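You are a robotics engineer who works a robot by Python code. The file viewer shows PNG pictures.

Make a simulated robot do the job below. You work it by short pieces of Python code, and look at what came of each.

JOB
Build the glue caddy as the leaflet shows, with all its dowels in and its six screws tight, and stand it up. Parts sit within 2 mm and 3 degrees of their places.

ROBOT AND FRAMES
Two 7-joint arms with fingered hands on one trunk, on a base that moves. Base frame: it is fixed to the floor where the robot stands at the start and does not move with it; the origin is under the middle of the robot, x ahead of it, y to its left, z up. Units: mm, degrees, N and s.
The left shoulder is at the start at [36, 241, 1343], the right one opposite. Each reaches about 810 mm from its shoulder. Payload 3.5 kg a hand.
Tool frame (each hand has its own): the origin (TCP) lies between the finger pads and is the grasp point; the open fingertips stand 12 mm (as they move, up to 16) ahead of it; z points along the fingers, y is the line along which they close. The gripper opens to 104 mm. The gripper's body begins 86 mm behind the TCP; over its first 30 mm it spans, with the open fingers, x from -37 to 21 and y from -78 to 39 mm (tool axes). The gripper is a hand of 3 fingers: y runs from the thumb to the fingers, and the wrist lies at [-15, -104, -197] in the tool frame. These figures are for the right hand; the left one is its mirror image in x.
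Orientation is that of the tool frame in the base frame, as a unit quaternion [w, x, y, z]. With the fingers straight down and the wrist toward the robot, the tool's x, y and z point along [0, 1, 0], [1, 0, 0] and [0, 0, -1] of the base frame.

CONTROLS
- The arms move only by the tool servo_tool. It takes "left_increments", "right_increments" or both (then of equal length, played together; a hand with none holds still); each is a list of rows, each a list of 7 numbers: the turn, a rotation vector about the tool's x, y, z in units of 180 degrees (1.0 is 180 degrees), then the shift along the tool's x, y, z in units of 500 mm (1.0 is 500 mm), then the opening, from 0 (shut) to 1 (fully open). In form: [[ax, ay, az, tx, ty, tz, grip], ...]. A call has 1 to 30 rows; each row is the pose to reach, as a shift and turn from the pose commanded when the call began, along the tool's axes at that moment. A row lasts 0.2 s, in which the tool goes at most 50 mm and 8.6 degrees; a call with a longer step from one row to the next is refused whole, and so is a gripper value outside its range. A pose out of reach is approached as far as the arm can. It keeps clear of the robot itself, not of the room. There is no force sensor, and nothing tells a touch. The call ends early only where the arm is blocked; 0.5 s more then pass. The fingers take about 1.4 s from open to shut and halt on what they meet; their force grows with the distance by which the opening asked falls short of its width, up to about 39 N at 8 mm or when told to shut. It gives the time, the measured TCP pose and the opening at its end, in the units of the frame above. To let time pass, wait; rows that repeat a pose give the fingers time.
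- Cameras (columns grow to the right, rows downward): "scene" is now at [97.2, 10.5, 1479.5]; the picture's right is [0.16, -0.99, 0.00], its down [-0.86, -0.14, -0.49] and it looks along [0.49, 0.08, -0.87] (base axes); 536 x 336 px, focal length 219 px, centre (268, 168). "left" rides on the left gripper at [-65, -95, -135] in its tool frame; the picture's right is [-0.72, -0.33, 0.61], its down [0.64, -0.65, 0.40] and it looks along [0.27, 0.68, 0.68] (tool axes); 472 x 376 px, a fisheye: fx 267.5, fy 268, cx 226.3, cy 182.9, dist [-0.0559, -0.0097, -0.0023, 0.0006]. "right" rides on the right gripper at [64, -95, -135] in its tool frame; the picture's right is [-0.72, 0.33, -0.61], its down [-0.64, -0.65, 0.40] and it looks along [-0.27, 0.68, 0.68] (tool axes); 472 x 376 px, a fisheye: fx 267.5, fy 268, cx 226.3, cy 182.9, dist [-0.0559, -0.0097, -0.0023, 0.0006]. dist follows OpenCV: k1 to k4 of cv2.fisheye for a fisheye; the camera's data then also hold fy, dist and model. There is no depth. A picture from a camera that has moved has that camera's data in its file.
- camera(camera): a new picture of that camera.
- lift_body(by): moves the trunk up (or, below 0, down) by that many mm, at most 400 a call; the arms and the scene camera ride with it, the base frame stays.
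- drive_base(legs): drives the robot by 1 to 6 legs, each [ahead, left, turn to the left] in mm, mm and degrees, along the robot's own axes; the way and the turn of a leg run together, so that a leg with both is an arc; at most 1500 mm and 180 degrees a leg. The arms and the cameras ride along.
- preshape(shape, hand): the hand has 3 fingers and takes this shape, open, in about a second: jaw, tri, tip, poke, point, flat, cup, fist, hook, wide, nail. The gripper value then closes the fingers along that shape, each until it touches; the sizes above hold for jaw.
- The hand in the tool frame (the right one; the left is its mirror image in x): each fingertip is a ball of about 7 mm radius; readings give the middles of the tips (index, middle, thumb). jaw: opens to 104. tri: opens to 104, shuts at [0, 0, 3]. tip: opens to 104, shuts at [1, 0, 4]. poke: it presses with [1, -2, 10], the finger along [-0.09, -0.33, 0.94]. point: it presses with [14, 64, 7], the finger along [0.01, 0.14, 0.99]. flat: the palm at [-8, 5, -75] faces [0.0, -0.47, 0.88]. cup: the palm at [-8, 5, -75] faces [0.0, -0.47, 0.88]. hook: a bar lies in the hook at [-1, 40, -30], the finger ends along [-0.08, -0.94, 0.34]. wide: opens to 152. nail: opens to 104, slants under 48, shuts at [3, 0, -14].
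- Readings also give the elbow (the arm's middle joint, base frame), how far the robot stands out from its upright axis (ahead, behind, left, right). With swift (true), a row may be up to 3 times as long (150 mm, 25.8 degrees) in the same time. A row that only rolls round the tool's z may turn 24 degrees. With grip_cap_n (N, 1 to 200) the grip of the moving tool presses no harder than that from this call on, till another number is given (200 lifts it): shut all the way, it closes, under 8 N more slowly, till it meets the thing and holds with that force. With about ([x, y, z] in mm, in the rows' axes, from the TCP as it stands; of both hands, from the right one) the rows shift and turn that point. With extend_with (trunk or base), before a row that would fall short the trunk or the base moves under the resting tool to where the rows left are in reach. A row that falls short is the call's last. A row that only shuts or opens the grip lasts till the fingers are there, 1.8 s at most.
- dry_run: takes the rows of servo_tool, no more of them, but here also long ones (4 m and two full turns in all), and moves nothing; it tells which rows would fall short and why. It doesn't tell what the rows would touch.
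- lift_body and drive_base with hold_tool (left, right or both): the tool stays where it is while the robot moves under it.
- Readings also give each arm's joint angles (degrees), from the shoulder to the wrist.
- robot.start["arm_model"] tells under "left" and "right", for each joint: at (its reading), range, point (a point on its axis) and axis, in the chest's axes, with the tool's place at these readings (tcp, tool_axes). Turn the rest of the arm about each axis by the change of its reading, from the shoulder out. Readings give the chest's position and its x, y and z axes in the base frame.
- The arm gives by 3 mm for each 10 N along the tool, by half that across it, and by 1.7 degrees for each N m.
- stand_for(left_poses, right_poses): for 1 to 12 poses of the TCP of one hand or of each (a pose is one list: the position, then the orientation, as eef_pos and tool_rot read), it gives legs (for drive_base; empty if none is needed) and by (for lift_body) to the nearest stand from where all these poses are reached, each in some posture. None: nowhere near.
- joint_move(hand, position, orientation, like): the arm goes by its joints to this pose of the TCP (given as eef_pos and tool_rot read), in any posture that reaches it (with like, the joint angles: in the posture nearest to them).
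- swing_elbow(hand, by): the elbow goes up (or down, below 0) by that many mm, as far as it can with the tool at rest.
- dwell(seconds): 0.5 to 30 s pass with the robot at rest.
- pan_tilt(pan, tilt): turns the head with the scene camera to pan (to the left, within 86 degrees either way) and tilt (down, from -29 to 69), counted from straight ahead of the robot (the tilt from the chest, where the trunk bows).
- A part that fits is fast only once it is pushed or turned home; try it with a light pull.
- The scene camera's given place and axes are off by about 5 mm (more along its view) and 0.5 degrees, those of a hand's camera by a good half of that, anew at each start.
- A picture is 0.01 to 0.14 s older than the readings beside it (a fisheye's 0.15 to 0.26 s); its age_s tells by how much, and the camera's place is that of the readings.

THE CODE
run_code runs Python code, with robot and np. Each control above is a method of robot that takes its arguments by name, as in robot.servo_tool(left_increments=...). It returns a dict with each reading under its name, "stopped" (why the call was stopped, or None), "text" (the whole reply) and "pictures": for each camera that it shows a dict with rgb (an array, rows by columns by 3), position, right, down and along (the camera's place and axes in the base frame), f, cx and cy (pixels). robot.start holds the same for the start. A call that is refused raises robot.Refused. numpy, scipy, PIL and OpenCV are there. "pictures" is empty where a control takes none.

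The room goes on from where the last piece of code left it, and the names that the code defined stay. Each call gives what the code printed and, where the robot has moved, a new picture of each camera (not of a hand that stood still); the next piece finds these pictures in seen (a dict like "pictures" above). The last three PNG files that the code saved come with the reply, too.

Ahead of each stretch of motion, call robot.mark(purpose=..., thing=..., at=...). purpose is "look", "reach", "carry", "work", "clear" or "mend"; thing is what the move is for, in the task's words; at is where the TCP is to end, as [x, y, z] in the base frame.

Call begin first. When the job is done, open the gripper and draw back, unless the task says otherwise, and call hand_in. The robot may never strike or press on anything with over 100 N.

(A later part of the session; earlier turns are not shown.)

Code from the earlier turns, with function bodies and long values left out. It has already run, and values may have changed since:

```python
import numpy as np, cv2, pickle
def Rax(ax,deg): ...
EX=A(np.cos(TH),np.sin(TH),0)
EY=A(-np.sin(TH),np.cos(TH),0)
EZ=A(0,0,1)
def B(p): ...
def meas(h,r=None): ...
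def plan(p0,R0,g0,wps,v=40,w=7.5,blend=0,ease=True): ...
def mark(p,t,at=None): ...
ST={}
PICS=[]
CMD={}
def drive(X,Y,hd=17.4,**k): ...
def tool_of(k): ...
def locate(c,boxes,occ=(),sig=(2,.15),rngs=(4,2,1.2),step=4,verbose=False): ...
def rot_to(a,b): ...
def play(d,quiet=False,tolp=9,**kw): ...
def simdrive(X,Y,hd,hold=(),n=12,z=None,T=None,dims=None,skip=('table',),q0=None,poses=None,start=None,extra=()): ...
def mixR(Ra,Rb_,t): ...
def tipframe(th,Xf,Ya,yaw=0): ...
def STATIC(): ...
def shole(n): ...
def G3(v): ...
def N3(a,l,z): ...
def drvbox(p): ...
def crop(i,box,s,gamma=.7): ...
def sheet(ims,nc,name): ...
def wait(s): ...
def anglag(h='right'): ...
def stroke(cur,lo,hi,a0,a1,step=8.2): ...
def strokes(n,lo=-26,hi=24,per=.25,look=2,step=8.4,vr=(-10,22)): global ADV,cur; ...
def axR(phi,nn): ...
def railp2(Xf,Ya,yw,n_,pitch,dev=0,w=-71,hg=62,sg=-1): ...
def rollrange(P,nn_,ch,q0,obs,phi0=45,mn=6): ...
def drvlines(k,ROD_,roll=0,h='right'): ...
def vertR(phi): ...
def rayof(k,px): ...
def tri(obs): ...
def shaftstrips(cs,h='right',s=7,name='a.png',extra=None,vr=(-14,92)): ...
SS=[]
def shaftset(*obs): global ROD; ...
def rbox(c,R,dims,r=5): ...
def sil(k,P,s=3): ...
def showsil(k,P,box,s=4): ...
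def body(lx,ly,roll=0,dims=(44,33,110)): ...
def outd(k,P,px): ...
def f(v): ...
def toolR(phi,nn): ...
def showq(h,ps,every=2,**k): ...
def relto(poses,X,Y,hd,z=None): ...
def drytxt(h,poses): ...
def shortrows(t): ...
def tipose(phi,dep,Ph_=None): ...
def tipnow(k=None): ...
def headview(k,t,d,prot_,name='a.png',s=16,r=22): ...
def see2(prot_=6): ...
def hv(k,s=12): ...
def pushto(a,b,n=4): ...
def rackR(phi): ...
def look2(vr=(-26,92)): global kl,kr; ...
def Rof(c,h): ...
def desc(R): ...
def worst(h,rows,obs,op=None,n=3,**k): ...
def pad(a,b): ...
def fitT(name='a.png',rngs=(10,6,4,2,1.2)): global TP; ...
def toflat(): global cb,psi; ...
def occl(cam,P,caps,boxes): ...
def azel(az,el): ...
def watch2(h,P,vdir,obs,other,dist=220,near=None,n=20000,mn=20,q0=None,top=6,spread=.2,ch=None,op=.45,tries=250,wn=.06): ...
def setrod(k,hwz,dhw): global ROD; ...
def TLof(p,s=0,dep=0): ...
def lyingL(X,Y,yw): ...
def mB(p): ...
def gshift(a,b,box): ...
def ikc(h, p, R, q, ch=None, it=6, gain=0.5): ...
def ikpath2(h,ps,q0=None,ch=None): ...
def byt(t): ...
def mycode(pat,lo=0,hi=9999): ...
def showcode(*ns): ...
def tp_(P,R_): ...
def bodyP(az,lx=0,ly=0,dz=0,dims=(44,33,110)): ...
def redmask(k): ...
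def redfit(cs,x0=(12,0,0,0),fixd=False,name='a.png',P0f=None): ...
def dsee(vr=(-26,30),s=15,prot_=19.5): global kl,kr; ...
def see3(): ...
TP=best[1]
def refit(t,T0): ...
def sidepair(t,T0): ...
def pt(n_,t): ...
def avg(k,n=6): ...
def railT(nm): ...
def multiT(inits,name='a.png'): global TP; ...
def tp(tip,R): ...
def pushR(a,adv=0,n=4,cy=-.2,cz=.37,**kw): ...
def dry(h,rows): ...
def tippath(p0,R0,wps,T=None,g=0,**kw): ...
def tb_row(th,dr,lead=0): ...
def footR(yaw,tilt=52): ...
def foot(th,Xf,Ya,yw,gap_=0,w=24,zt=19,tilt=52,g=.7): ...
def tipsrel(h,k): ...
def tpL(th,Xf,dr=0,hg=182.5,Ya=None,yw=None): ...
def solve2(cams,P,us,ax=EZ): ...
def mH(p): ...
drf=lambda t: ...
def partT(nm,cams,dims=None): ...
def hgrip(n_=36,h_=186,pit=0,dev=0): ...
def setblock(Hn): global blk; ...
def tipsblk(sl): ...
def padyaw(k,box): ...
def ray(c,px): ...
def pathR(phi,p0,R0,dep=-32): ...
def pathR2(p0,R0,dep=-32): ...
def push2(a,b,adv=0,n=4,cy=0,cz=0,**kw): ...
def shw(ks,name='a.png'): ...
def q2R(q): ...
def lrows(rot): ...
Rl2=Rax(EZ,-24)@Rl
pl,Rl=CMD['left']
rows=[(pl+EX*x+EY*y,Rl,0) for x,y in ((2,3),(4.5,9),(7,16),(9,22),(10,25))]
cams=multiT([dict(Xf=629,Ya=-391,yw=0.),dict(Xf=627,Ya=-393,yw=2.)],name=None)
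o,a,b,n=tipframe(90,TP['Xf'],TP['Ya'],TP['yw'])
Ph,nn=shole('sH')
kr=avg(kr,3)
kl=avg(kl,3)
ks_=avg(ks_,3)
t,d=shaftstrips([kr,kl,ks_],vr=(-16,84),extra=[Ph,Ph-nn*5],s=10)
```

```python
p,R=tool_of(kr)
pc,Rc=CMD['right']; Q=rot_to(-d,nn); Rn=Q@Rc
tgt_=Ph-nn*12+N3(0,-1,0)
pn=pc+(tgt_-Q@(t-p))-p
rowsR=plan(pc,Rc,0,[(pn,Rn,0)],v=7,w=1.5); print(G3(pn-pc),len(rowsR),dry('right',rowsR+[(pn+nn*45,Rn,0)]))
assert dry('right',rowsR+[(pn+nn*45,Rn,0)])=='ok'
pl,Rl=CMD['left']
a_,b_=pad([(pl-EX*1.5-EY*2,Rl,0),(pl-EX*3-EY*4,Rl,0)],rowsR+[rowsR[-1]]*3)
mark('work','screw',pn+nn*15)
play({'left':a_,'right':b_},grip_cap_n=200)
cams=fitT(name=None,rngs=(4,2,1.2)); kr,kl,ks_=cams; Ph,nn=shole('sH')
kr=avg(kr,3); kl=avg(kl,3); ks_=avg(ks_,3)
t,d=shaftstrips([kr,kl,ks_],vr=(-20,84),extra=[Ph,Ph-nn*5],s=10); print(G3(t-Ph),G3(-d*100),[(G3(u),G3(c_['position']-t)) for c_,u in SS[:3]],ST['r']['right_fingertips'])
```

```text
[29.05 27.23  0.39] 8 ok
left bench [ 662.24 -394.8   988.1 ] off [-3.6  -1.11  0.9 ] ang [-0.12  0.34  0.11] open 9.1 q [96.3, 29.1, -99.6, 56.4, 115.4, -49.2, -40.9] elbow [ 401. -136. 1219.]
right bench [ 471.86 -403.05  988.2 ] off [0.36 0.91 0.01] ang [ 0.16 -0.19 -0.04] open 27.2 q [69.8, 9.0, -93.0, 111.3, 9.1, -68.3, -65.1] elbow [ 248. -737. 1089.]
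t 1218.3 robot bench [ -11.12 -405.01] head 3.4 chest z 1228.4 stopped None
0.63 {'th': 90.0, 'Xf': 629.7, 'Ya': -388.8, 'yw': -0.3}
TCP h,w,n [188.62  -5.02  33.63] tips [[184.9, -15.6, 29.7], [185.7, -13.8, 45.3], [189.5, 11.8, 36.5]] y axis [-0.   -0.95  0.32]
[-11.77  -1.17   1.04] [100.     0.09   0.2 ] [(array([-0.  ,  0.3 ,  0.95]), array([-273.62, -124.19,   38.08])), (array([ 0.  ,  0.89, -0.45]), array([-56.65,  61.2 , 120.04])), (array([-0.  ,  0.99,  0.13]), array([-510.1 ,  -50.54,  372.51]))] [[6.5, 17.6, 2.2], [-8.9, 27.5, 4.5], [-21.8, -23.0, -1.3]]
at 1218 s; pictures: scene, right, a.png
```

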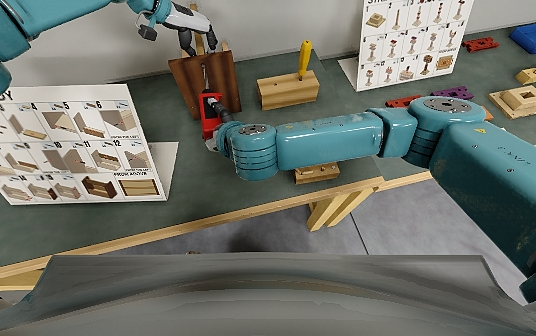

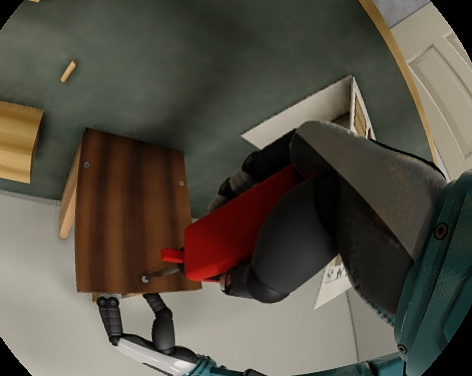

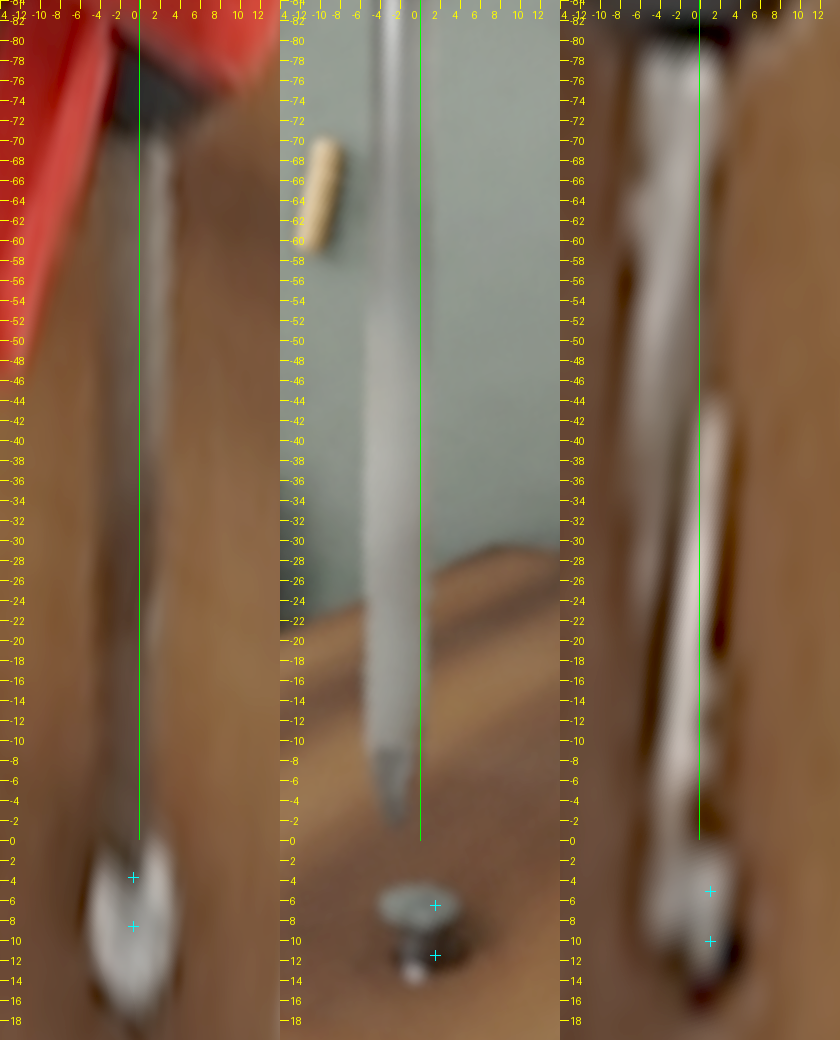

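```python
t,d=shaftset((-1.0,0.,None),(-2.7,-1.5,1.0))
pc,Rc=CMD['right']
play({'right':[(pc+N3(3,2.2,-.4),Rc,0),(pc+N3(6.,2.8,-.5),Rc,0),(pc+N3(7.5,2.8,-.5),Rc,0)]},quiet=True)
t,d=dsee(prot_=5.)
```

```text
ROD [-11.3  -8.3 145. ] [-0.02  0.07 -1.  ]
tip [-4.91 -0.73 -0.76] [99.98 -1.97 -0.3 ] lag [0.24 1.39 0.51] [[6.5, 17.6, 2.2], [-8.8, 25.8, 4.5], [-21.3, -23.7, -1.2]]
at 1219 s; pictures: scene, right, a.png
```

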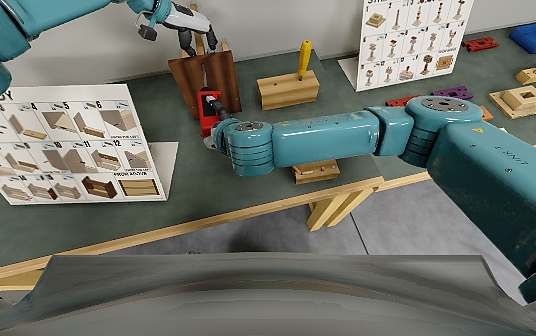

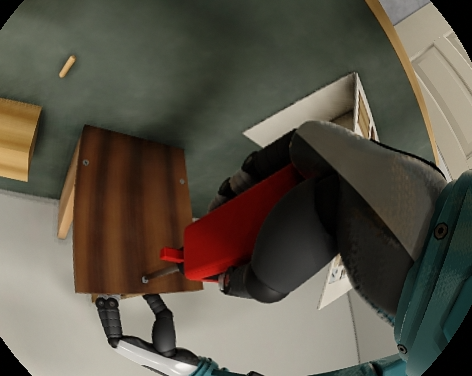

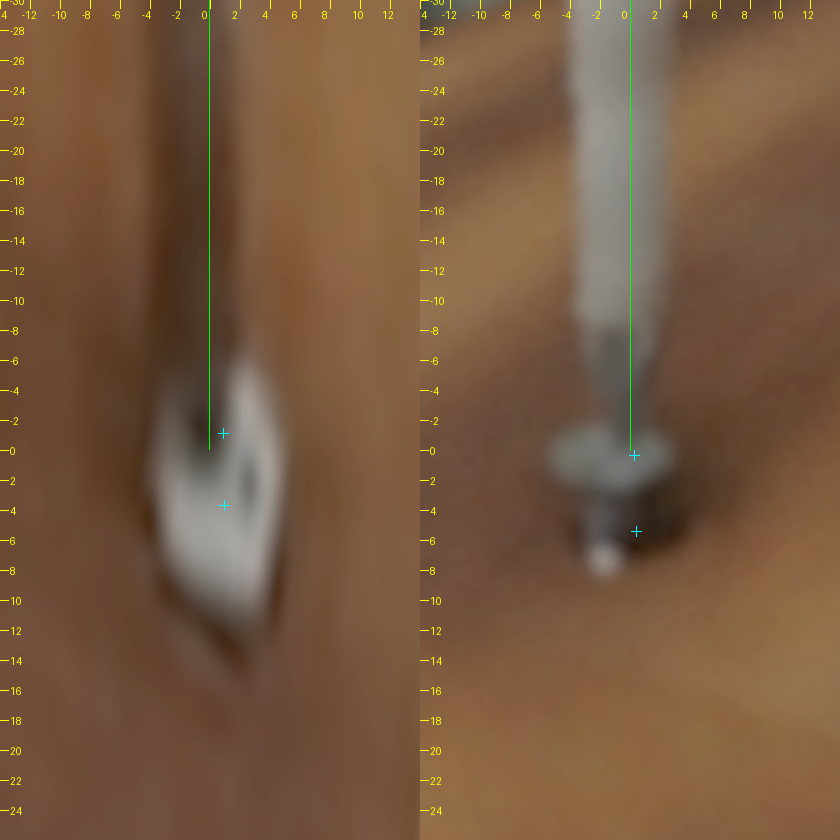

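```python
pc,Rc=CMD['right']
play({'right':[(pc+N3(.3,-.3,1.1),Rc,0),(pc+N3(3,-.5,1.3),Rc,0)]},quiet=True)
PR0=CMD['right']; PL0=CMD['left']; ML0=meas('left')[0]; MR0=meas('right')[0]
ks=[see3()]
pushR(9,2,3,cy=-.15,cz=.2); ks.append(see3())
shw(ks); print(ST['r']['right_fingertips'])
```

```text
1219.8 left moved 0.0 R adv 0.0 lag [-4.26  0.05 -0.39] ang [ 0.28 -0.42  0.26] Llag [-3.69 -1.1   0.9 ] 27.2 Ltips y [8.8, 12.0, -15.0]
1221.0 left moved 2.0 R adv 5.2 lag [-8.03 -0.93 -3.69] ang [-0.48  0.48  0.04] Llag [-1.73  0.5   1.8 ] 26.9 Ltips y [8.8, 12.0, -13.8]
[[2.1, 17.0, 2.2], [-10.3, 25.6, 3.5], [-26.0, -22.9, -1.8]]
at 1221 s; pictures: scene, right, a.png
```

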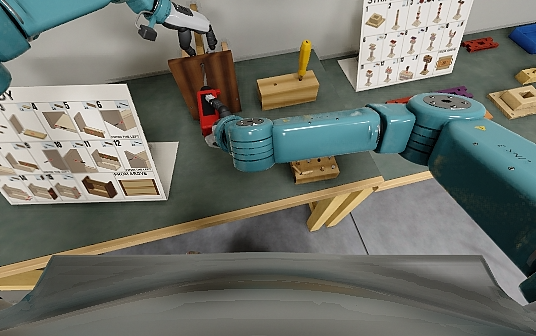

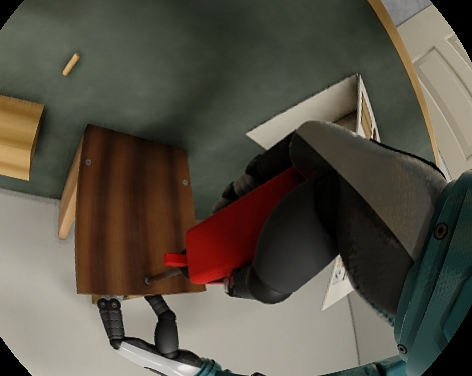

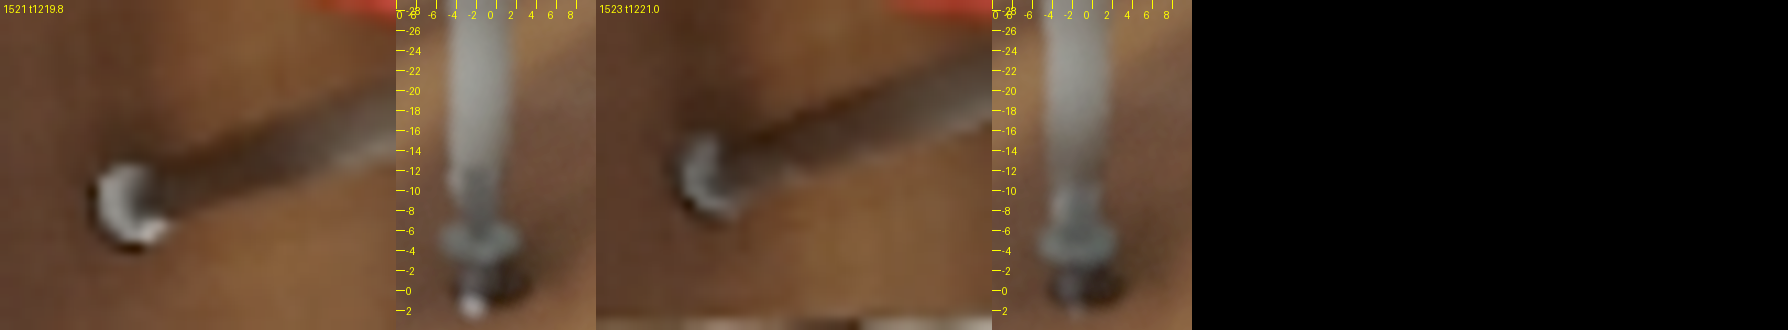

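```python
ks=[ks[-1]]
pushR(20,6,4,cy=-.22,cz=.25); ks.append(see3())
wait(.8); ks.append(see3())
shw(ks); print(ST['r']['right_fingertips'])
```

```text
1222.2 left moved 1.6 R adv 7.2 lag [-17.06   3.43  -4.89] ang [-1.22  1.1   0.91] Llag [-2.12  0.93  2.1 ] 27.3 Ltips y [8.8, 12.0, -14.3]
1223.0 left moved -0.2 R adv 7.2 lag [-17.09   3.33  -4.59] ang [-1.18  1.17  0.86] Llag [-3.92 -0.5   2.4 ] 27.3 Ltips y [6.8, 13.4, -15.4]
[[3.2, 15.5, 2.1], [-8.8, 24.8, 2.7], [-28.9, -22.3, -4.2]]
at 1223 s; pictures: scene, a.png
```

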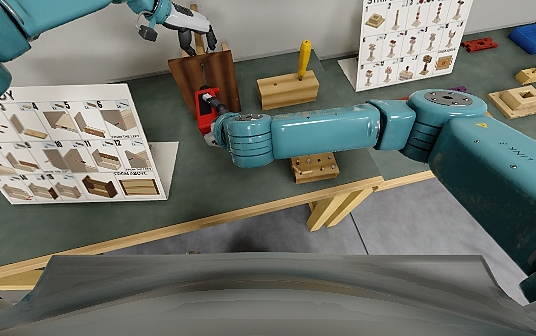

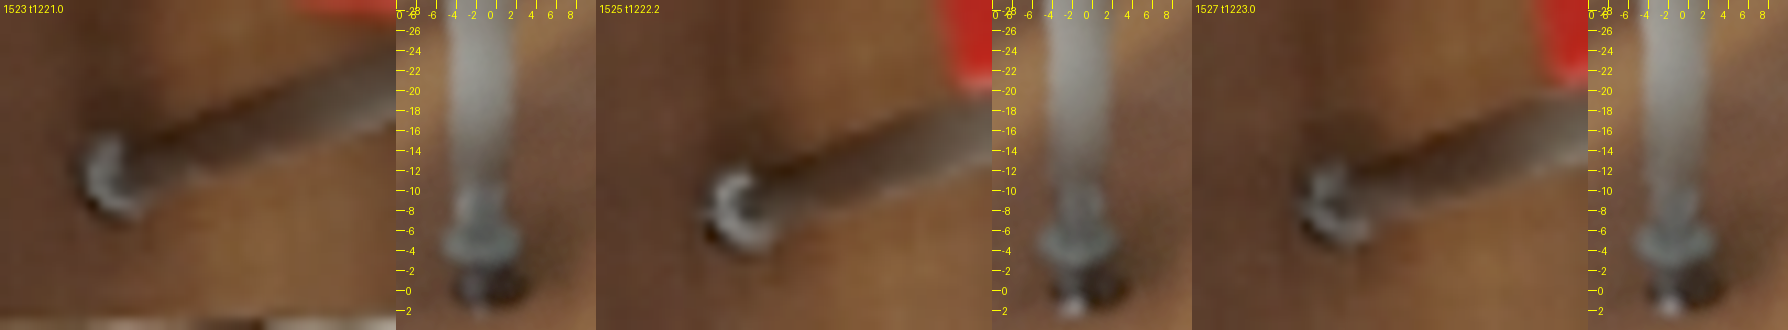

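```python
it=list(PICS.items() if isinstance(PICS,dict) else enumerate(PICS))
ims=[]; last=None
for i,c_ in it:
    if c_['name']=='left' and 1169<c_['t']<1191 and c_['t']!=last:
        last=c_['t']; ims.append(crop(c_,(330,20,440,130),4,.8))
ims.append(crop(ks[-1][1],(330,20,440,130),4,.8))
print(len(ims)); sheet(ims[-12:],4,'a.png')
```

```text
12
at 1223 s; pictures: a.png
```

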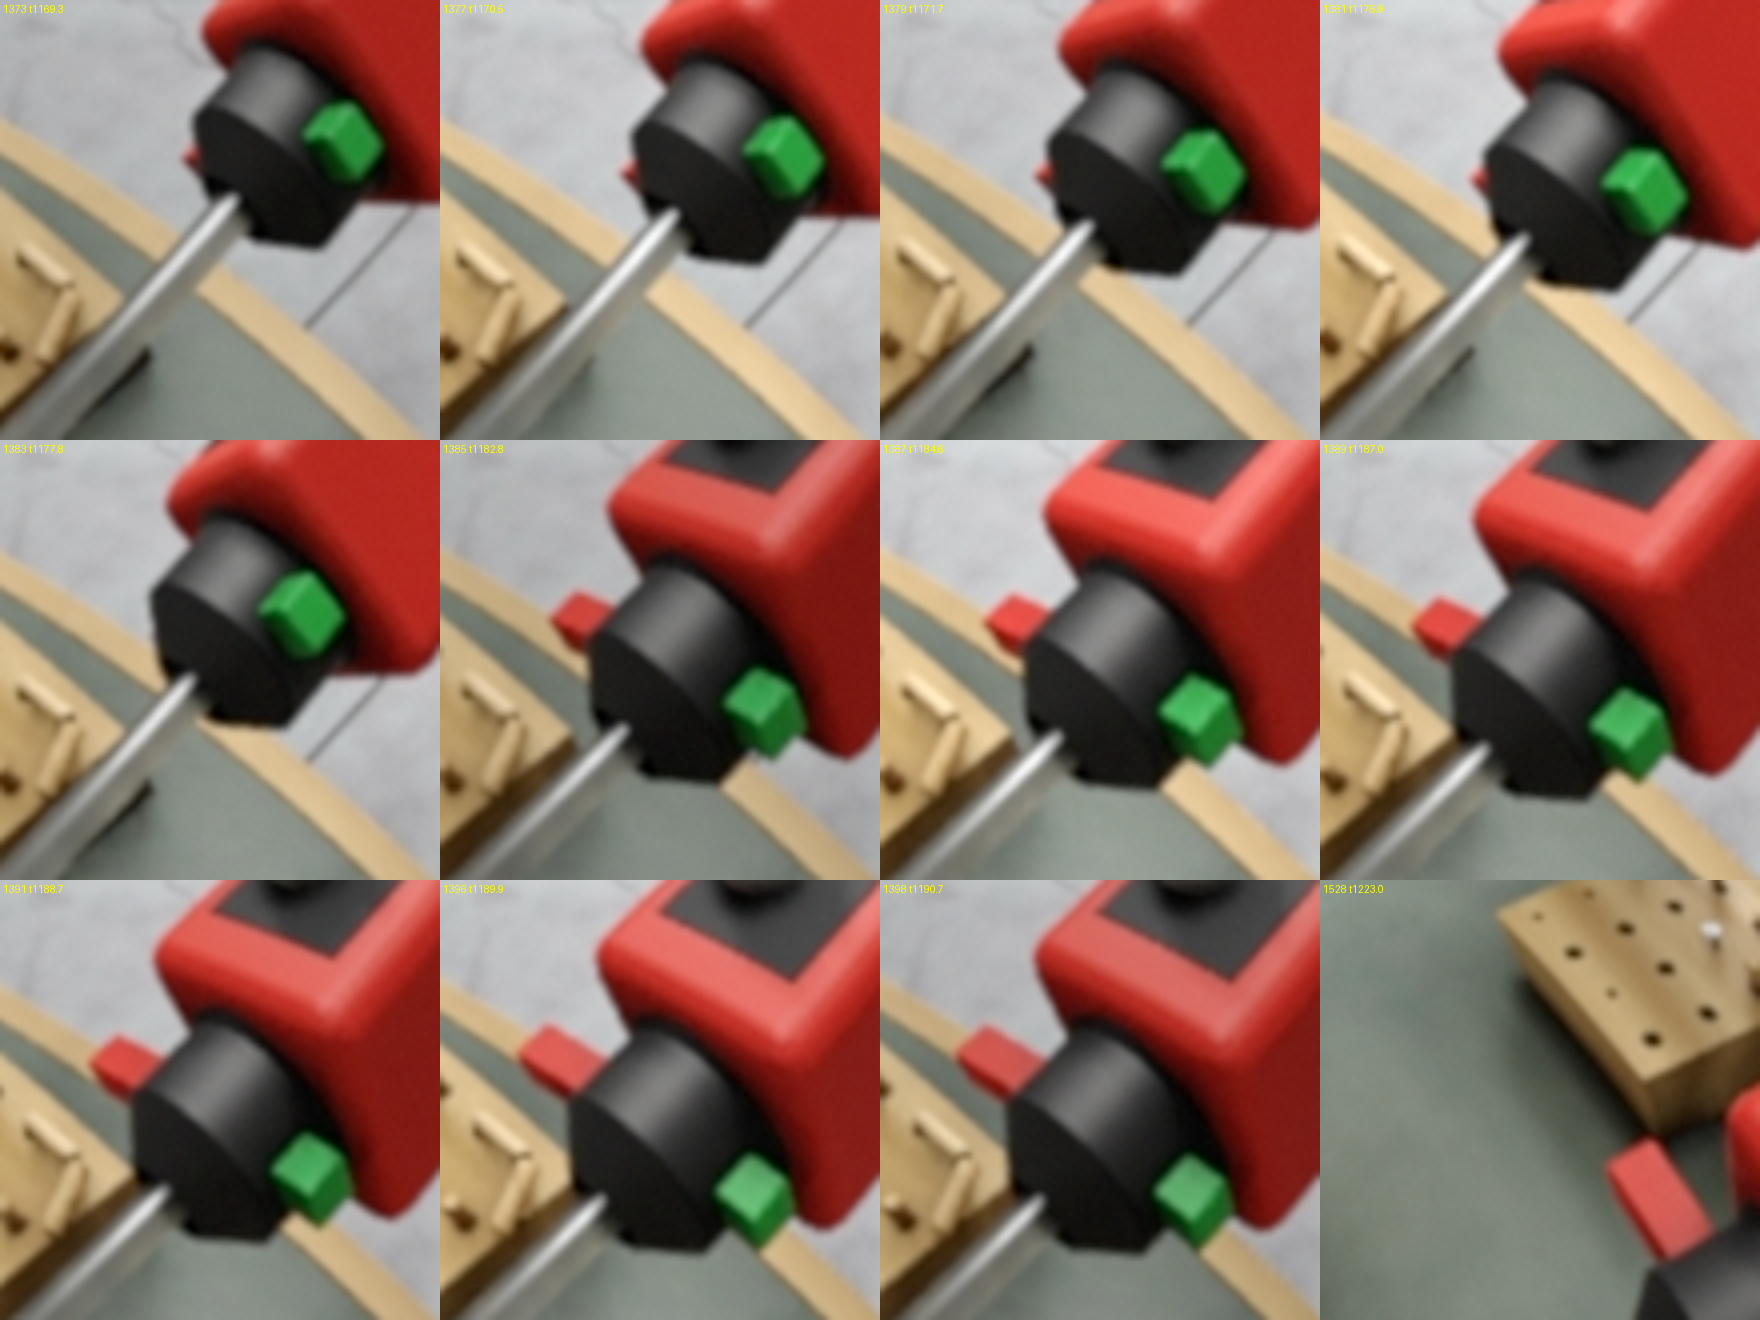

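```python
ks=[ks[-1]]
pushR(25.5,6.5,3,cy=-.22,cz=.27); ks.append(see3())
wait(.8); ks.append(see3())
shw(ks); print(ST['r']['right_fingertips'])
```

```text
1224.1 left moved -0.8 R adv 7.1 lag [-22.63   4.97  -4.82] ang [-1.15  1.36  1.24] Llag [-4.46 -0.23  2.4 ] 27.3 Ltips y [7.4, 13.5, -15.3]
1224.9 left moved -0.8 R adv 7.2 lag [-22.6    5.06  -4.72] ang [-1.15  1.36  1.24] Llag [-4.46 -0.23  2.4 ] 27.3 Ltips y [7.4, 13.5, -15.3]
[[3.2, 15.5, 2.1], [-8.8, 24.8, 2.7], [-28.9, -22.3, -4.2]]
at 1225 s; pictures: scene, a.png
```

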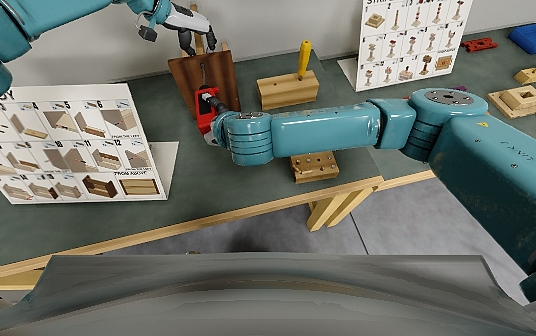

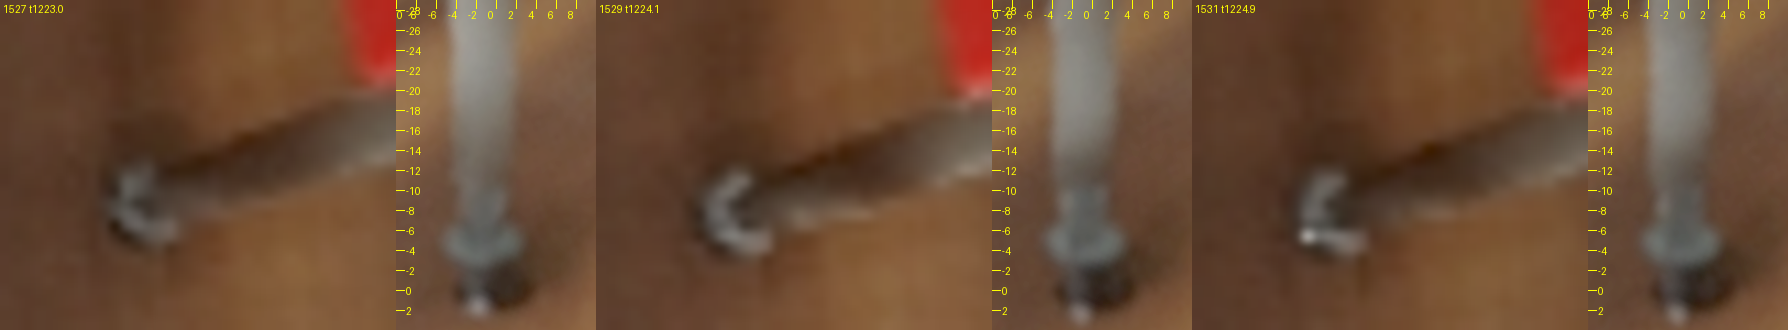

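```python
def rollR(angs,das,n0=None):
    pc,Rc=CMD['right']; pm=meas('right')[0]; lag=pc-pm; rows=[]
    for an_,da in zip(angs,das):
        Q=Rax(nn,an_); rows.append((Ph+Q@(pm-Ph)+lag+nn*da-(EZ*.27-np.cross(EZ,nn)*.22)*(-da),Q@Rc,0))
    return rows
rows=rollR((-4,-10,-16,-22,-25),(-3,-6,-7,-7,-7)); print(dry('right',rows),[G3(r_[0]-CMD['right'][0]) for r_ in rows][-1])
assert dry('right',rows)=='ok'
k0=see3()
play({'right':rows},quiet=True,tolp=40); k1=see3(); print(ST['r']['right_fingertips'])
wait(.8); k2=see3(); print(ST['r']['right_fingertips'])
shw([k0,k1,k2]); sheet([crop(k_[1],(372,30,472,150),4,.8) for k_ in (k0,k1,k2)],3,'b.png')
```

```text
ok [-7.    0.25  4.08]
1224.9 left moved -0.8 R adv 7.2 lag [-22.6    5.06  -4.72] ang [-1.15  1.36  1.24] Llag [-4.46 -0.23  2.4 ] 27.3 Ltips y [7.4, 13.5, -15.3]
1226.1 left moved -0.6 R adv 7.0 lag [-15.76   4.65  -2.01] ang [0.89 0.43 0.89] Llag [-4.32  0.25  1.2 ] 27.9 Ltips y [7.4, 13.5, -15.3]
[[2.1, 20.2, 2.8], [-9.9, 25.4, 3.0], [-19.8, -25.1, 0.5]]
1226.9 left moved -0.6 R adv 7.1 lag [-15.65   4.31  -2.21] ang [0.52 0.26 0.77] Llag [-4.28  0.03  1.2 ] 27.9 Ltips y [7.4, 13.5, -15.3]
[[2.1, 20.2, 2.8], [-9.9, 25.4, 3.0], [-19.8, -25.1, 0.5]]
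at 1227 s; pictures: scene, right, a.png, b.png
```

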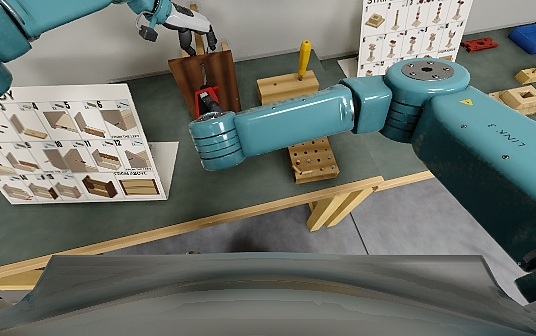

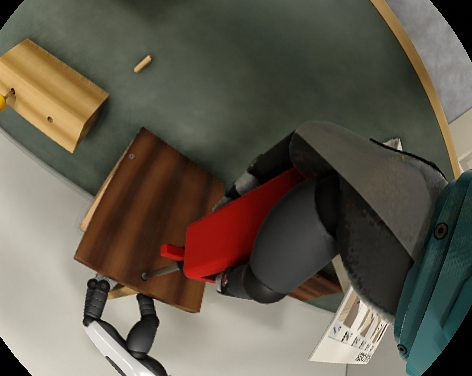

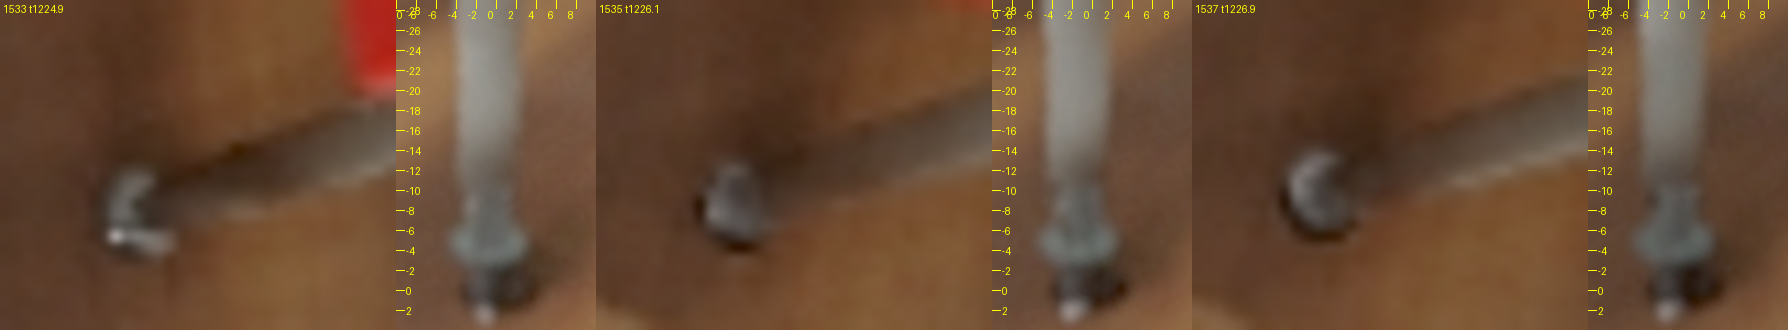

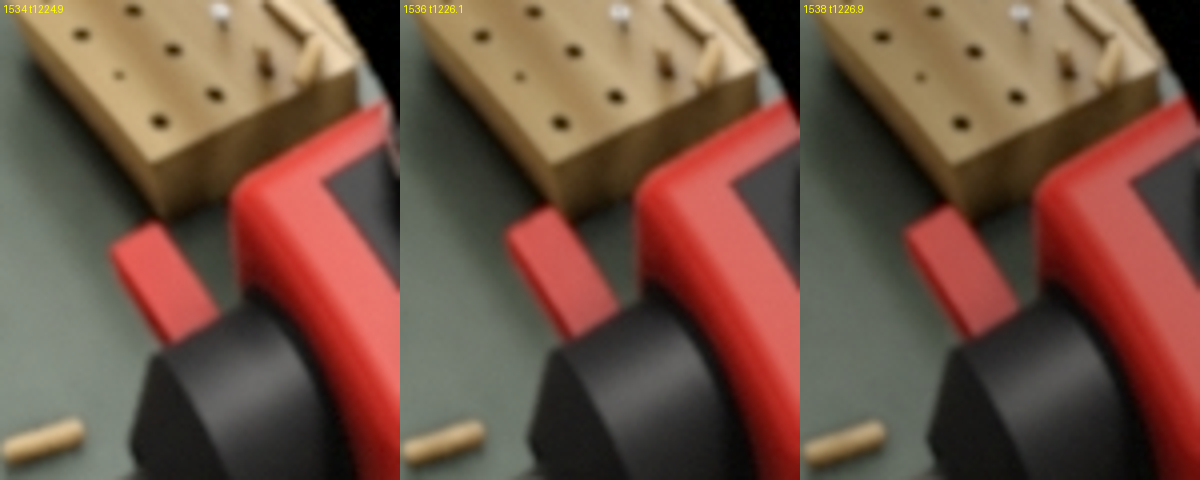

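```python
pc,Rc=CMD['right']; pm=meas('right')[0]; lag=G3(pm-pc); print(lag)
PR1=(pm-nn*2.5,Rc); PC1=pc
def ramp(f0,f1,n):
    return [(PR1[0]+(PC1-PR1[0])*f_,PR1[1],0) for f_ in np.linspace(f0,f1,n+1)[1:]]
play({'right':ramp(1,.55,4)},quiet=True,tolp=40); k0=see3(); print(ST['r']['right_fingertips'])
play({'right':ramp(.55,0,4)},quiet=True,tolp=40); k1=see3(); print(ST['r']['right_fingertips'])
shw([k0,k1]); kr=locate(avg(k1[0],3),STATIC(),sig=(2.5,.3),rngs=(7,4,2,1.2)); kl=avg(k1[1],3)
t,d=shaftstrips([kr,kl],vr=(-12,84),extra=[Ph,Ph-nn*5],s=10,name='b.png'); print(G3(t-Ph),G3(-d*100),[(G3(u),G3(c_['position']-t)) for c_,u in SS[:2]])
```

```text
[-15.65   4.31  -2.21]
1227.8 left moved -0.4 R adv 6.5 lag [-8.06  2.54 -1.11] ang [0.44 0.24 0.48] Llag [-4.08 -0.35  1.  ] 27.9 Ltips y [7.4, 13.5, -15.3]
[[2.1, 20.2, 2.8], [-10.7, 26.8, 4.6], [-19.8, -25.1, 0.5]]
1229.0 left moved 0.1 R adv 5.7 lag [ 1.05  1.07 -1.6 ] ang [ 0.05 -0.29 -0.09] Llag [-3.6  -0.81  1.3 ] 27.1 Ltips y [7.4, 13.5, -15.7]
[[2.1, 20.2, 2.8], [-10.3, 26.3, 3.9], [-19.1, -25.2, 0.2]]
[-0.94  1.39  1.96] [99.97 -2.21  0.59] [(array([0.01, 0.66, 0.75]), array([-273.66,  -92.67,   85.49])), (array([ 0.02,  0.9 , -0.43]), array([-69.18,  58.18, 118.79]))]
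at 1229 s; pictures: scene, a.png, b.png
```

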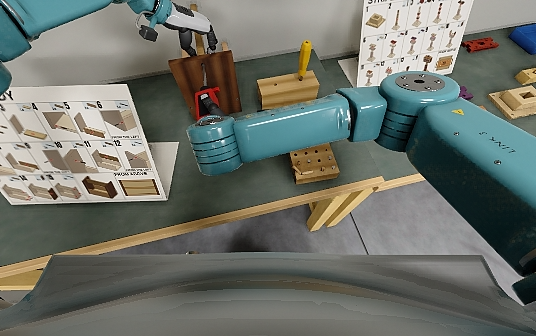

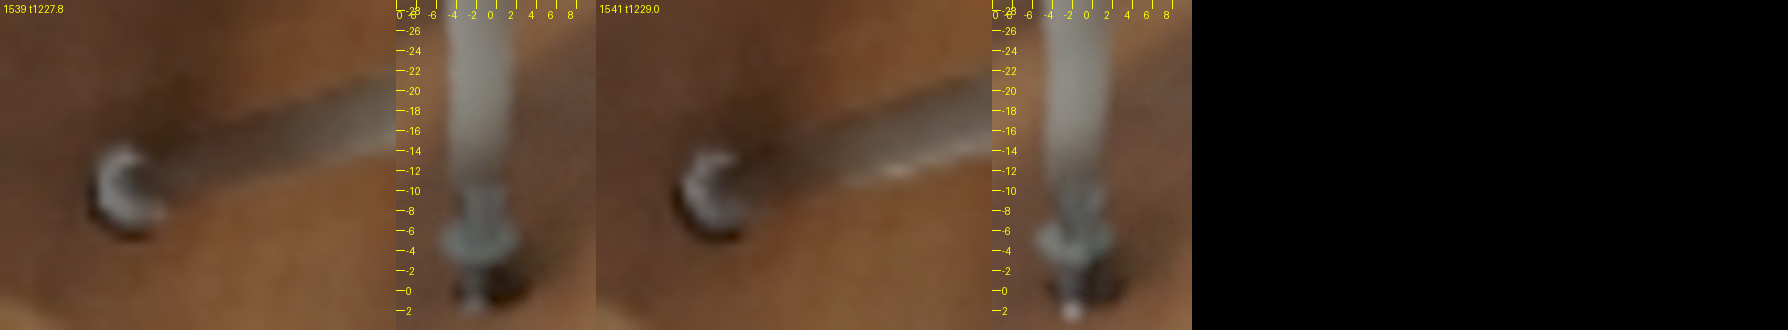

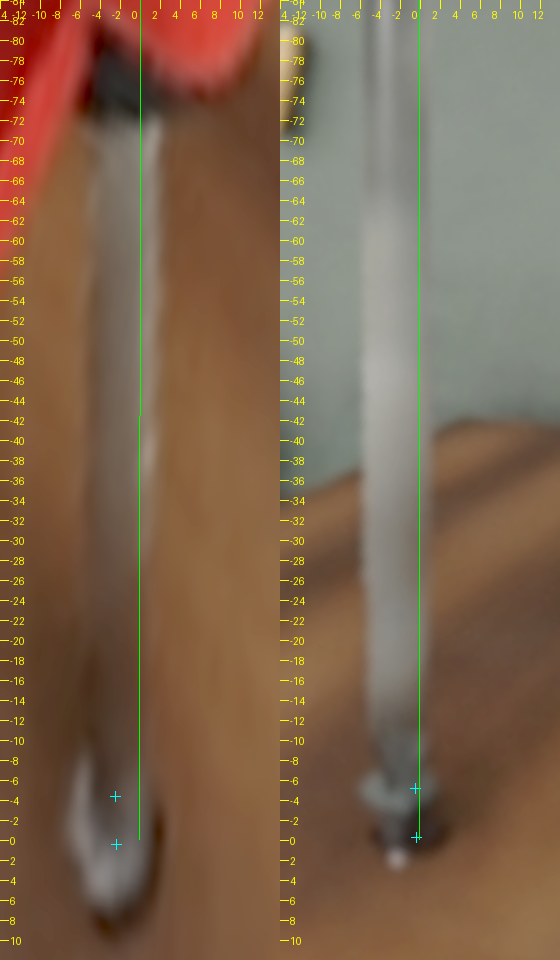

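```python
ks=[]
play({'right':ramp(0,.55,4)},quiet=True,tolp=40); ks.append(see3()); print(ST['r']['right_fingertips'])
play({'right':ramp(.55,.85,5)},quiet=True,tolp=40); ks.append(see3()); print(ST['r']['right_fingertips'])
ks.append(see3())
shw(ks); sheet([crop(k_[1],(372,30,472,150),4,.8) for k_ in [k1]+ks],4,'b.png')
```

```text
1230.1 left moved -0.1 R adv 5.2 lag [-9.39  1.28 -0.91] ang [-0.36  0.37  0.27] Llag [-3.79 -0.75  1.4 ] 27.1 Ltips y [7.0, 13.5, -15.7]
[[2.1, 19.2, 2.8], [-10.1, 25.8, 3.9], [-22.4, -24.2, -0.9]]
1231.4 left moved -0.1 R adv 7.2 lag [-12.8    2.05  -4.78] ang [-1.06  0.76  0.38] Llag [-3.82 -0.53  1.6 ] 27.1 Ltips y [7.0, 13.5, -15.7]
[[1.8, 16.7, 1.2], [-8.6, 26.0, 4.3], [-25.9, -22.6, -3.1]]
1231.4 left moved -0.1 R adv 7.2 lag [-12.8    2.05  -4.78] ang [-1.06  0.76  0.38] Llag [-3.82 -0.53  1.6 ] 27.1 Ltips y [7.0, 13.5, -15.7]
at 1231 s; pictures: scene, right, a.png, b.png
```

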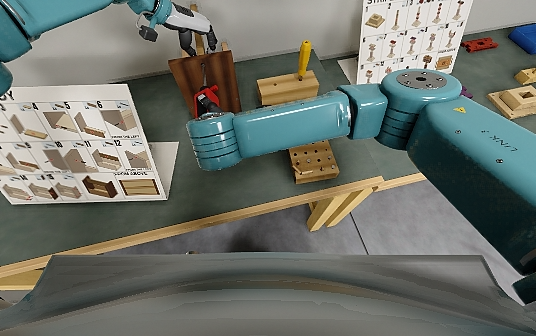

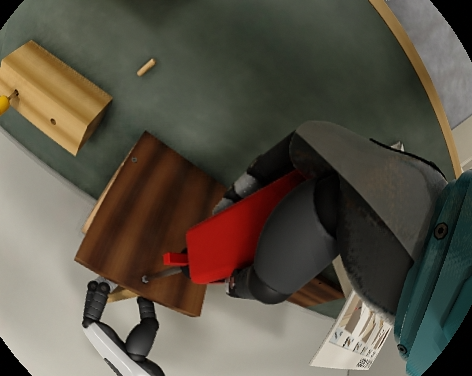

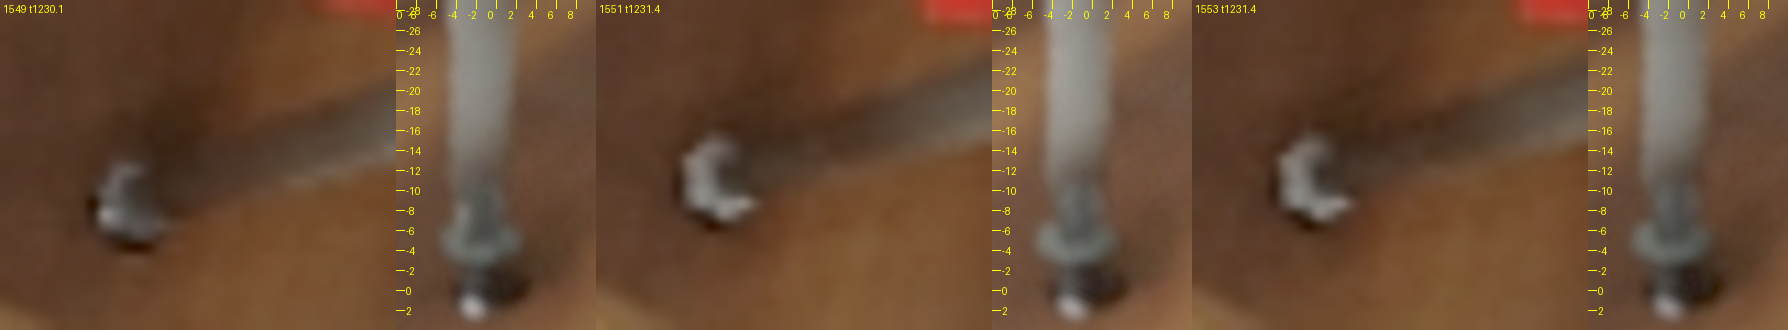

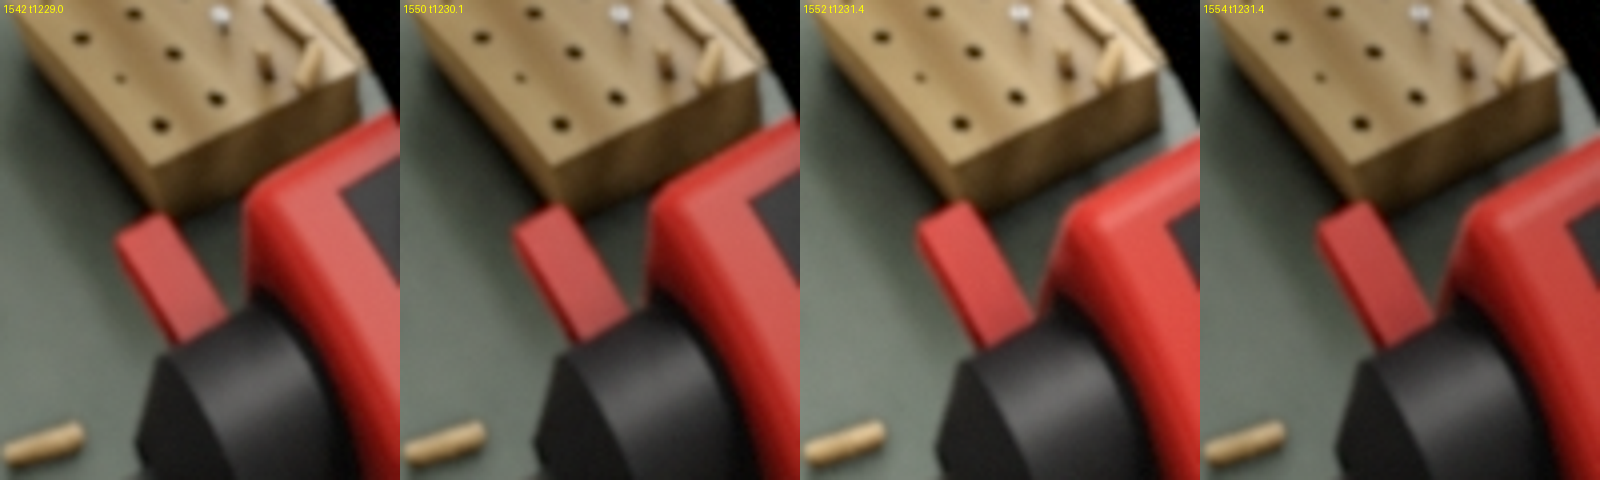

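```python
rows=rollR((5,11,17,23,28),(2,3,3,3,3)); print(dry('right',rows))
assert dry('right',rows)=='ok'
k0=see3()
mark('work','screw',rows[-1][0])
play({'right':rows},quiet=True,tolp=40); k1=see3(); print(ST['r']['right_fingertips'])
k2=see3()
shw([k0,k1,k2]); sheet([crop(k_[1],(372,30,472,150),4,.8) for k_ in (k0,k1,k2)]+[crop(k1[0],(140,130,330,320),3,.7)],4,'b.png')
```

```text
ok
1231.4 left moved -0.1 R adv 7.2 lag [-12.8    2.05  -4.78] ang [-1.06  0.76  0.38] Llag [-3.82 -0.53  1.6 ] 27.1 Ltips y [7.0, 13.5, -15.7]
1232.9 left moved -0.0 R adv 6.0 lag [-17.08   4.61  -2.43] ang [-0.62  0.68  0.98] Llag [-3.69 -2.14  2.1 ] 26.8 Ltips y [7.0, 13.5, -14.7]
[[1.8, 16.7, 1.2], [-9.0, 25.8, 4.9], [-26.6, -24.1, -1.8]]
1232.9 left moved -0.0 R adv 6.0 lag [-17.08   4.61  -2.43] ang [-0.62  0.68  0.98] Llag [-3.69 -2.14  2.1 ] 26.8 Ltips y [7.0, 13.5, -14.7]
at 1233 s; pictures: scene, right, a.png, b.png
```

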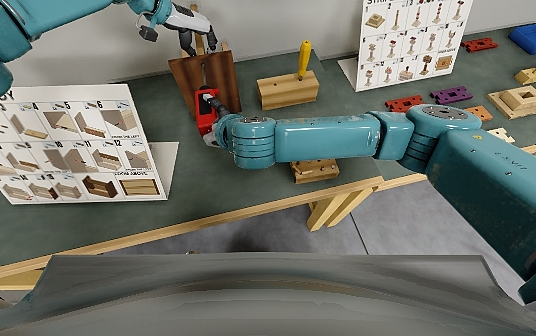

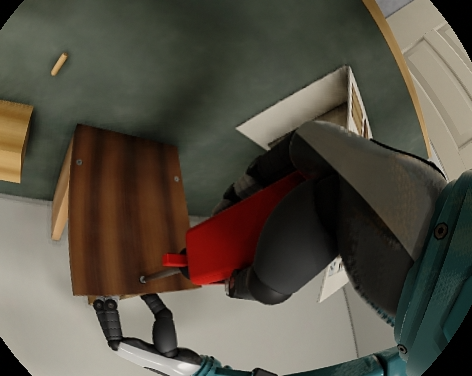

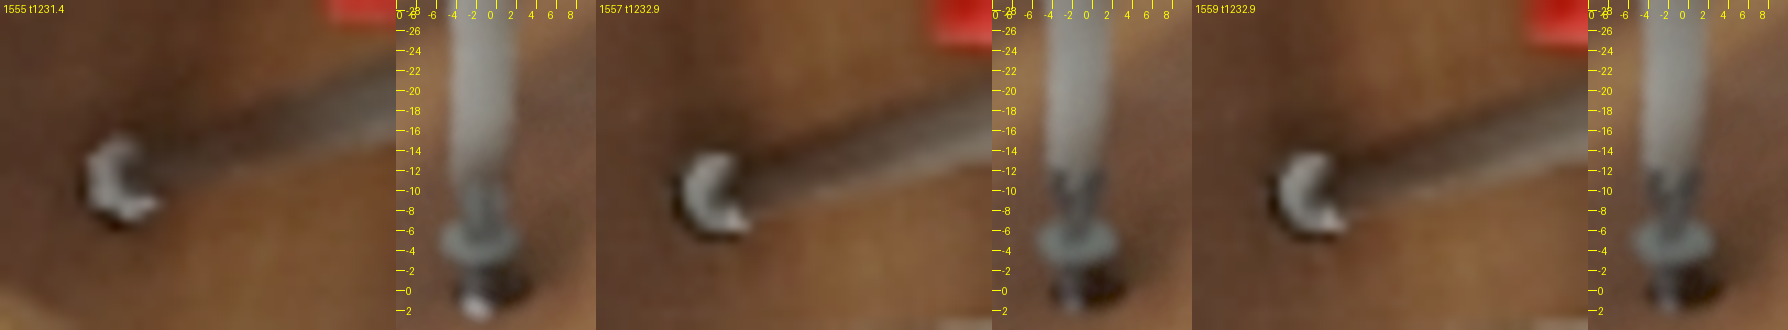

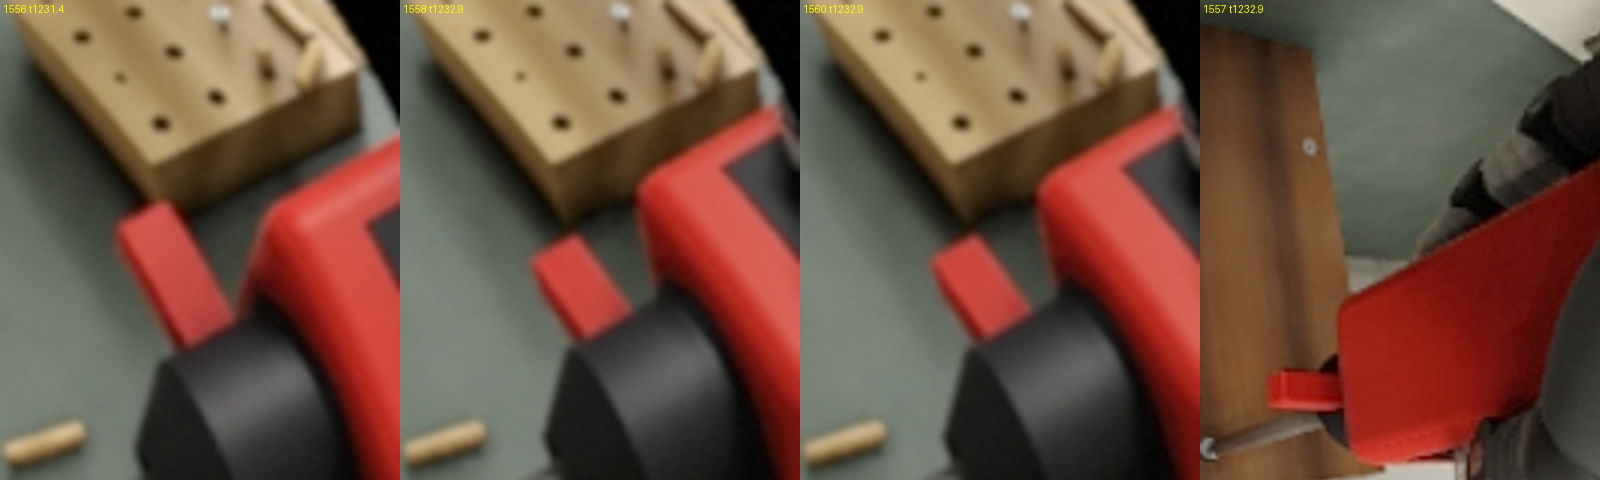

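```python
it=list(PICS.items() if isinstance(PICS,dict) else enumerate(PICS))
def avgpics(name,t_):
    L=[c_ for i,c_ in it if c_['name']==name and abs(c_['t']-t_)<.05]
    c=dict(L[0]); c['rgb']=np.mean([l_['rgb'].astype(float) for l_ in L],0).astype('uint8'); return c
ts=sorted(set(round(c_['t'],1) for i,c_ in it if c_['name']=='left' and c_['t']>1130)); print(ts)
ims=[crop(avgpics('left',t_),(248,190,284,226),12,.65) for t_ in (1167.3,1171.7,1182.8,1187.0,1192.4,1205.0)]
ims+=[crop(avgpics('left',t_),(252,212,288,248),12,.65) for t_ in (1206.9,)]+[crop(avgpics('left',t_),(250,224,286,260),12,.65) for t_ in (1209.6,)]+[crop(avgpics('left',t_),(252,216,288,252),12,.65) for t_ in (1210.7,)]+[crop(avgpics('left',t_),(256,200,292,236),12,.65) for t_ in (1215.6,1218.3,1229.0)]
sheet(ims,4,'a.png')
```

```text
[1130.2, 1133.1, 1137.0, 1137.9, 1162.0, 1167.3, 1168.6, 1169.3, 1170.5, 1171.7, 1175.9, 1177.8, 1182.8, 1184.6, 1187.0, 1188.7, 1189.9, 1190.7, 1192.4, 1193.7, 1194.7, 1195.9, 1197.2, 1197.8, 1198.6, 1200.1, 1200.9, 1201.8, 1202.9, 1205.0, 1206.9, 1208.1, 1209.6, 1210.7, 1212.3, 1214.2, 1215.6, 1218.3, 1219.3, 1219.8, 1221.0, 1222.2, 1223.0, 1224.1, 1224.9, 1226.1, 1226.9, 1227.8, 1229.0, 1230.1, 1231.4, 1232.9]
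at 1233 s; pictures: a.png
```

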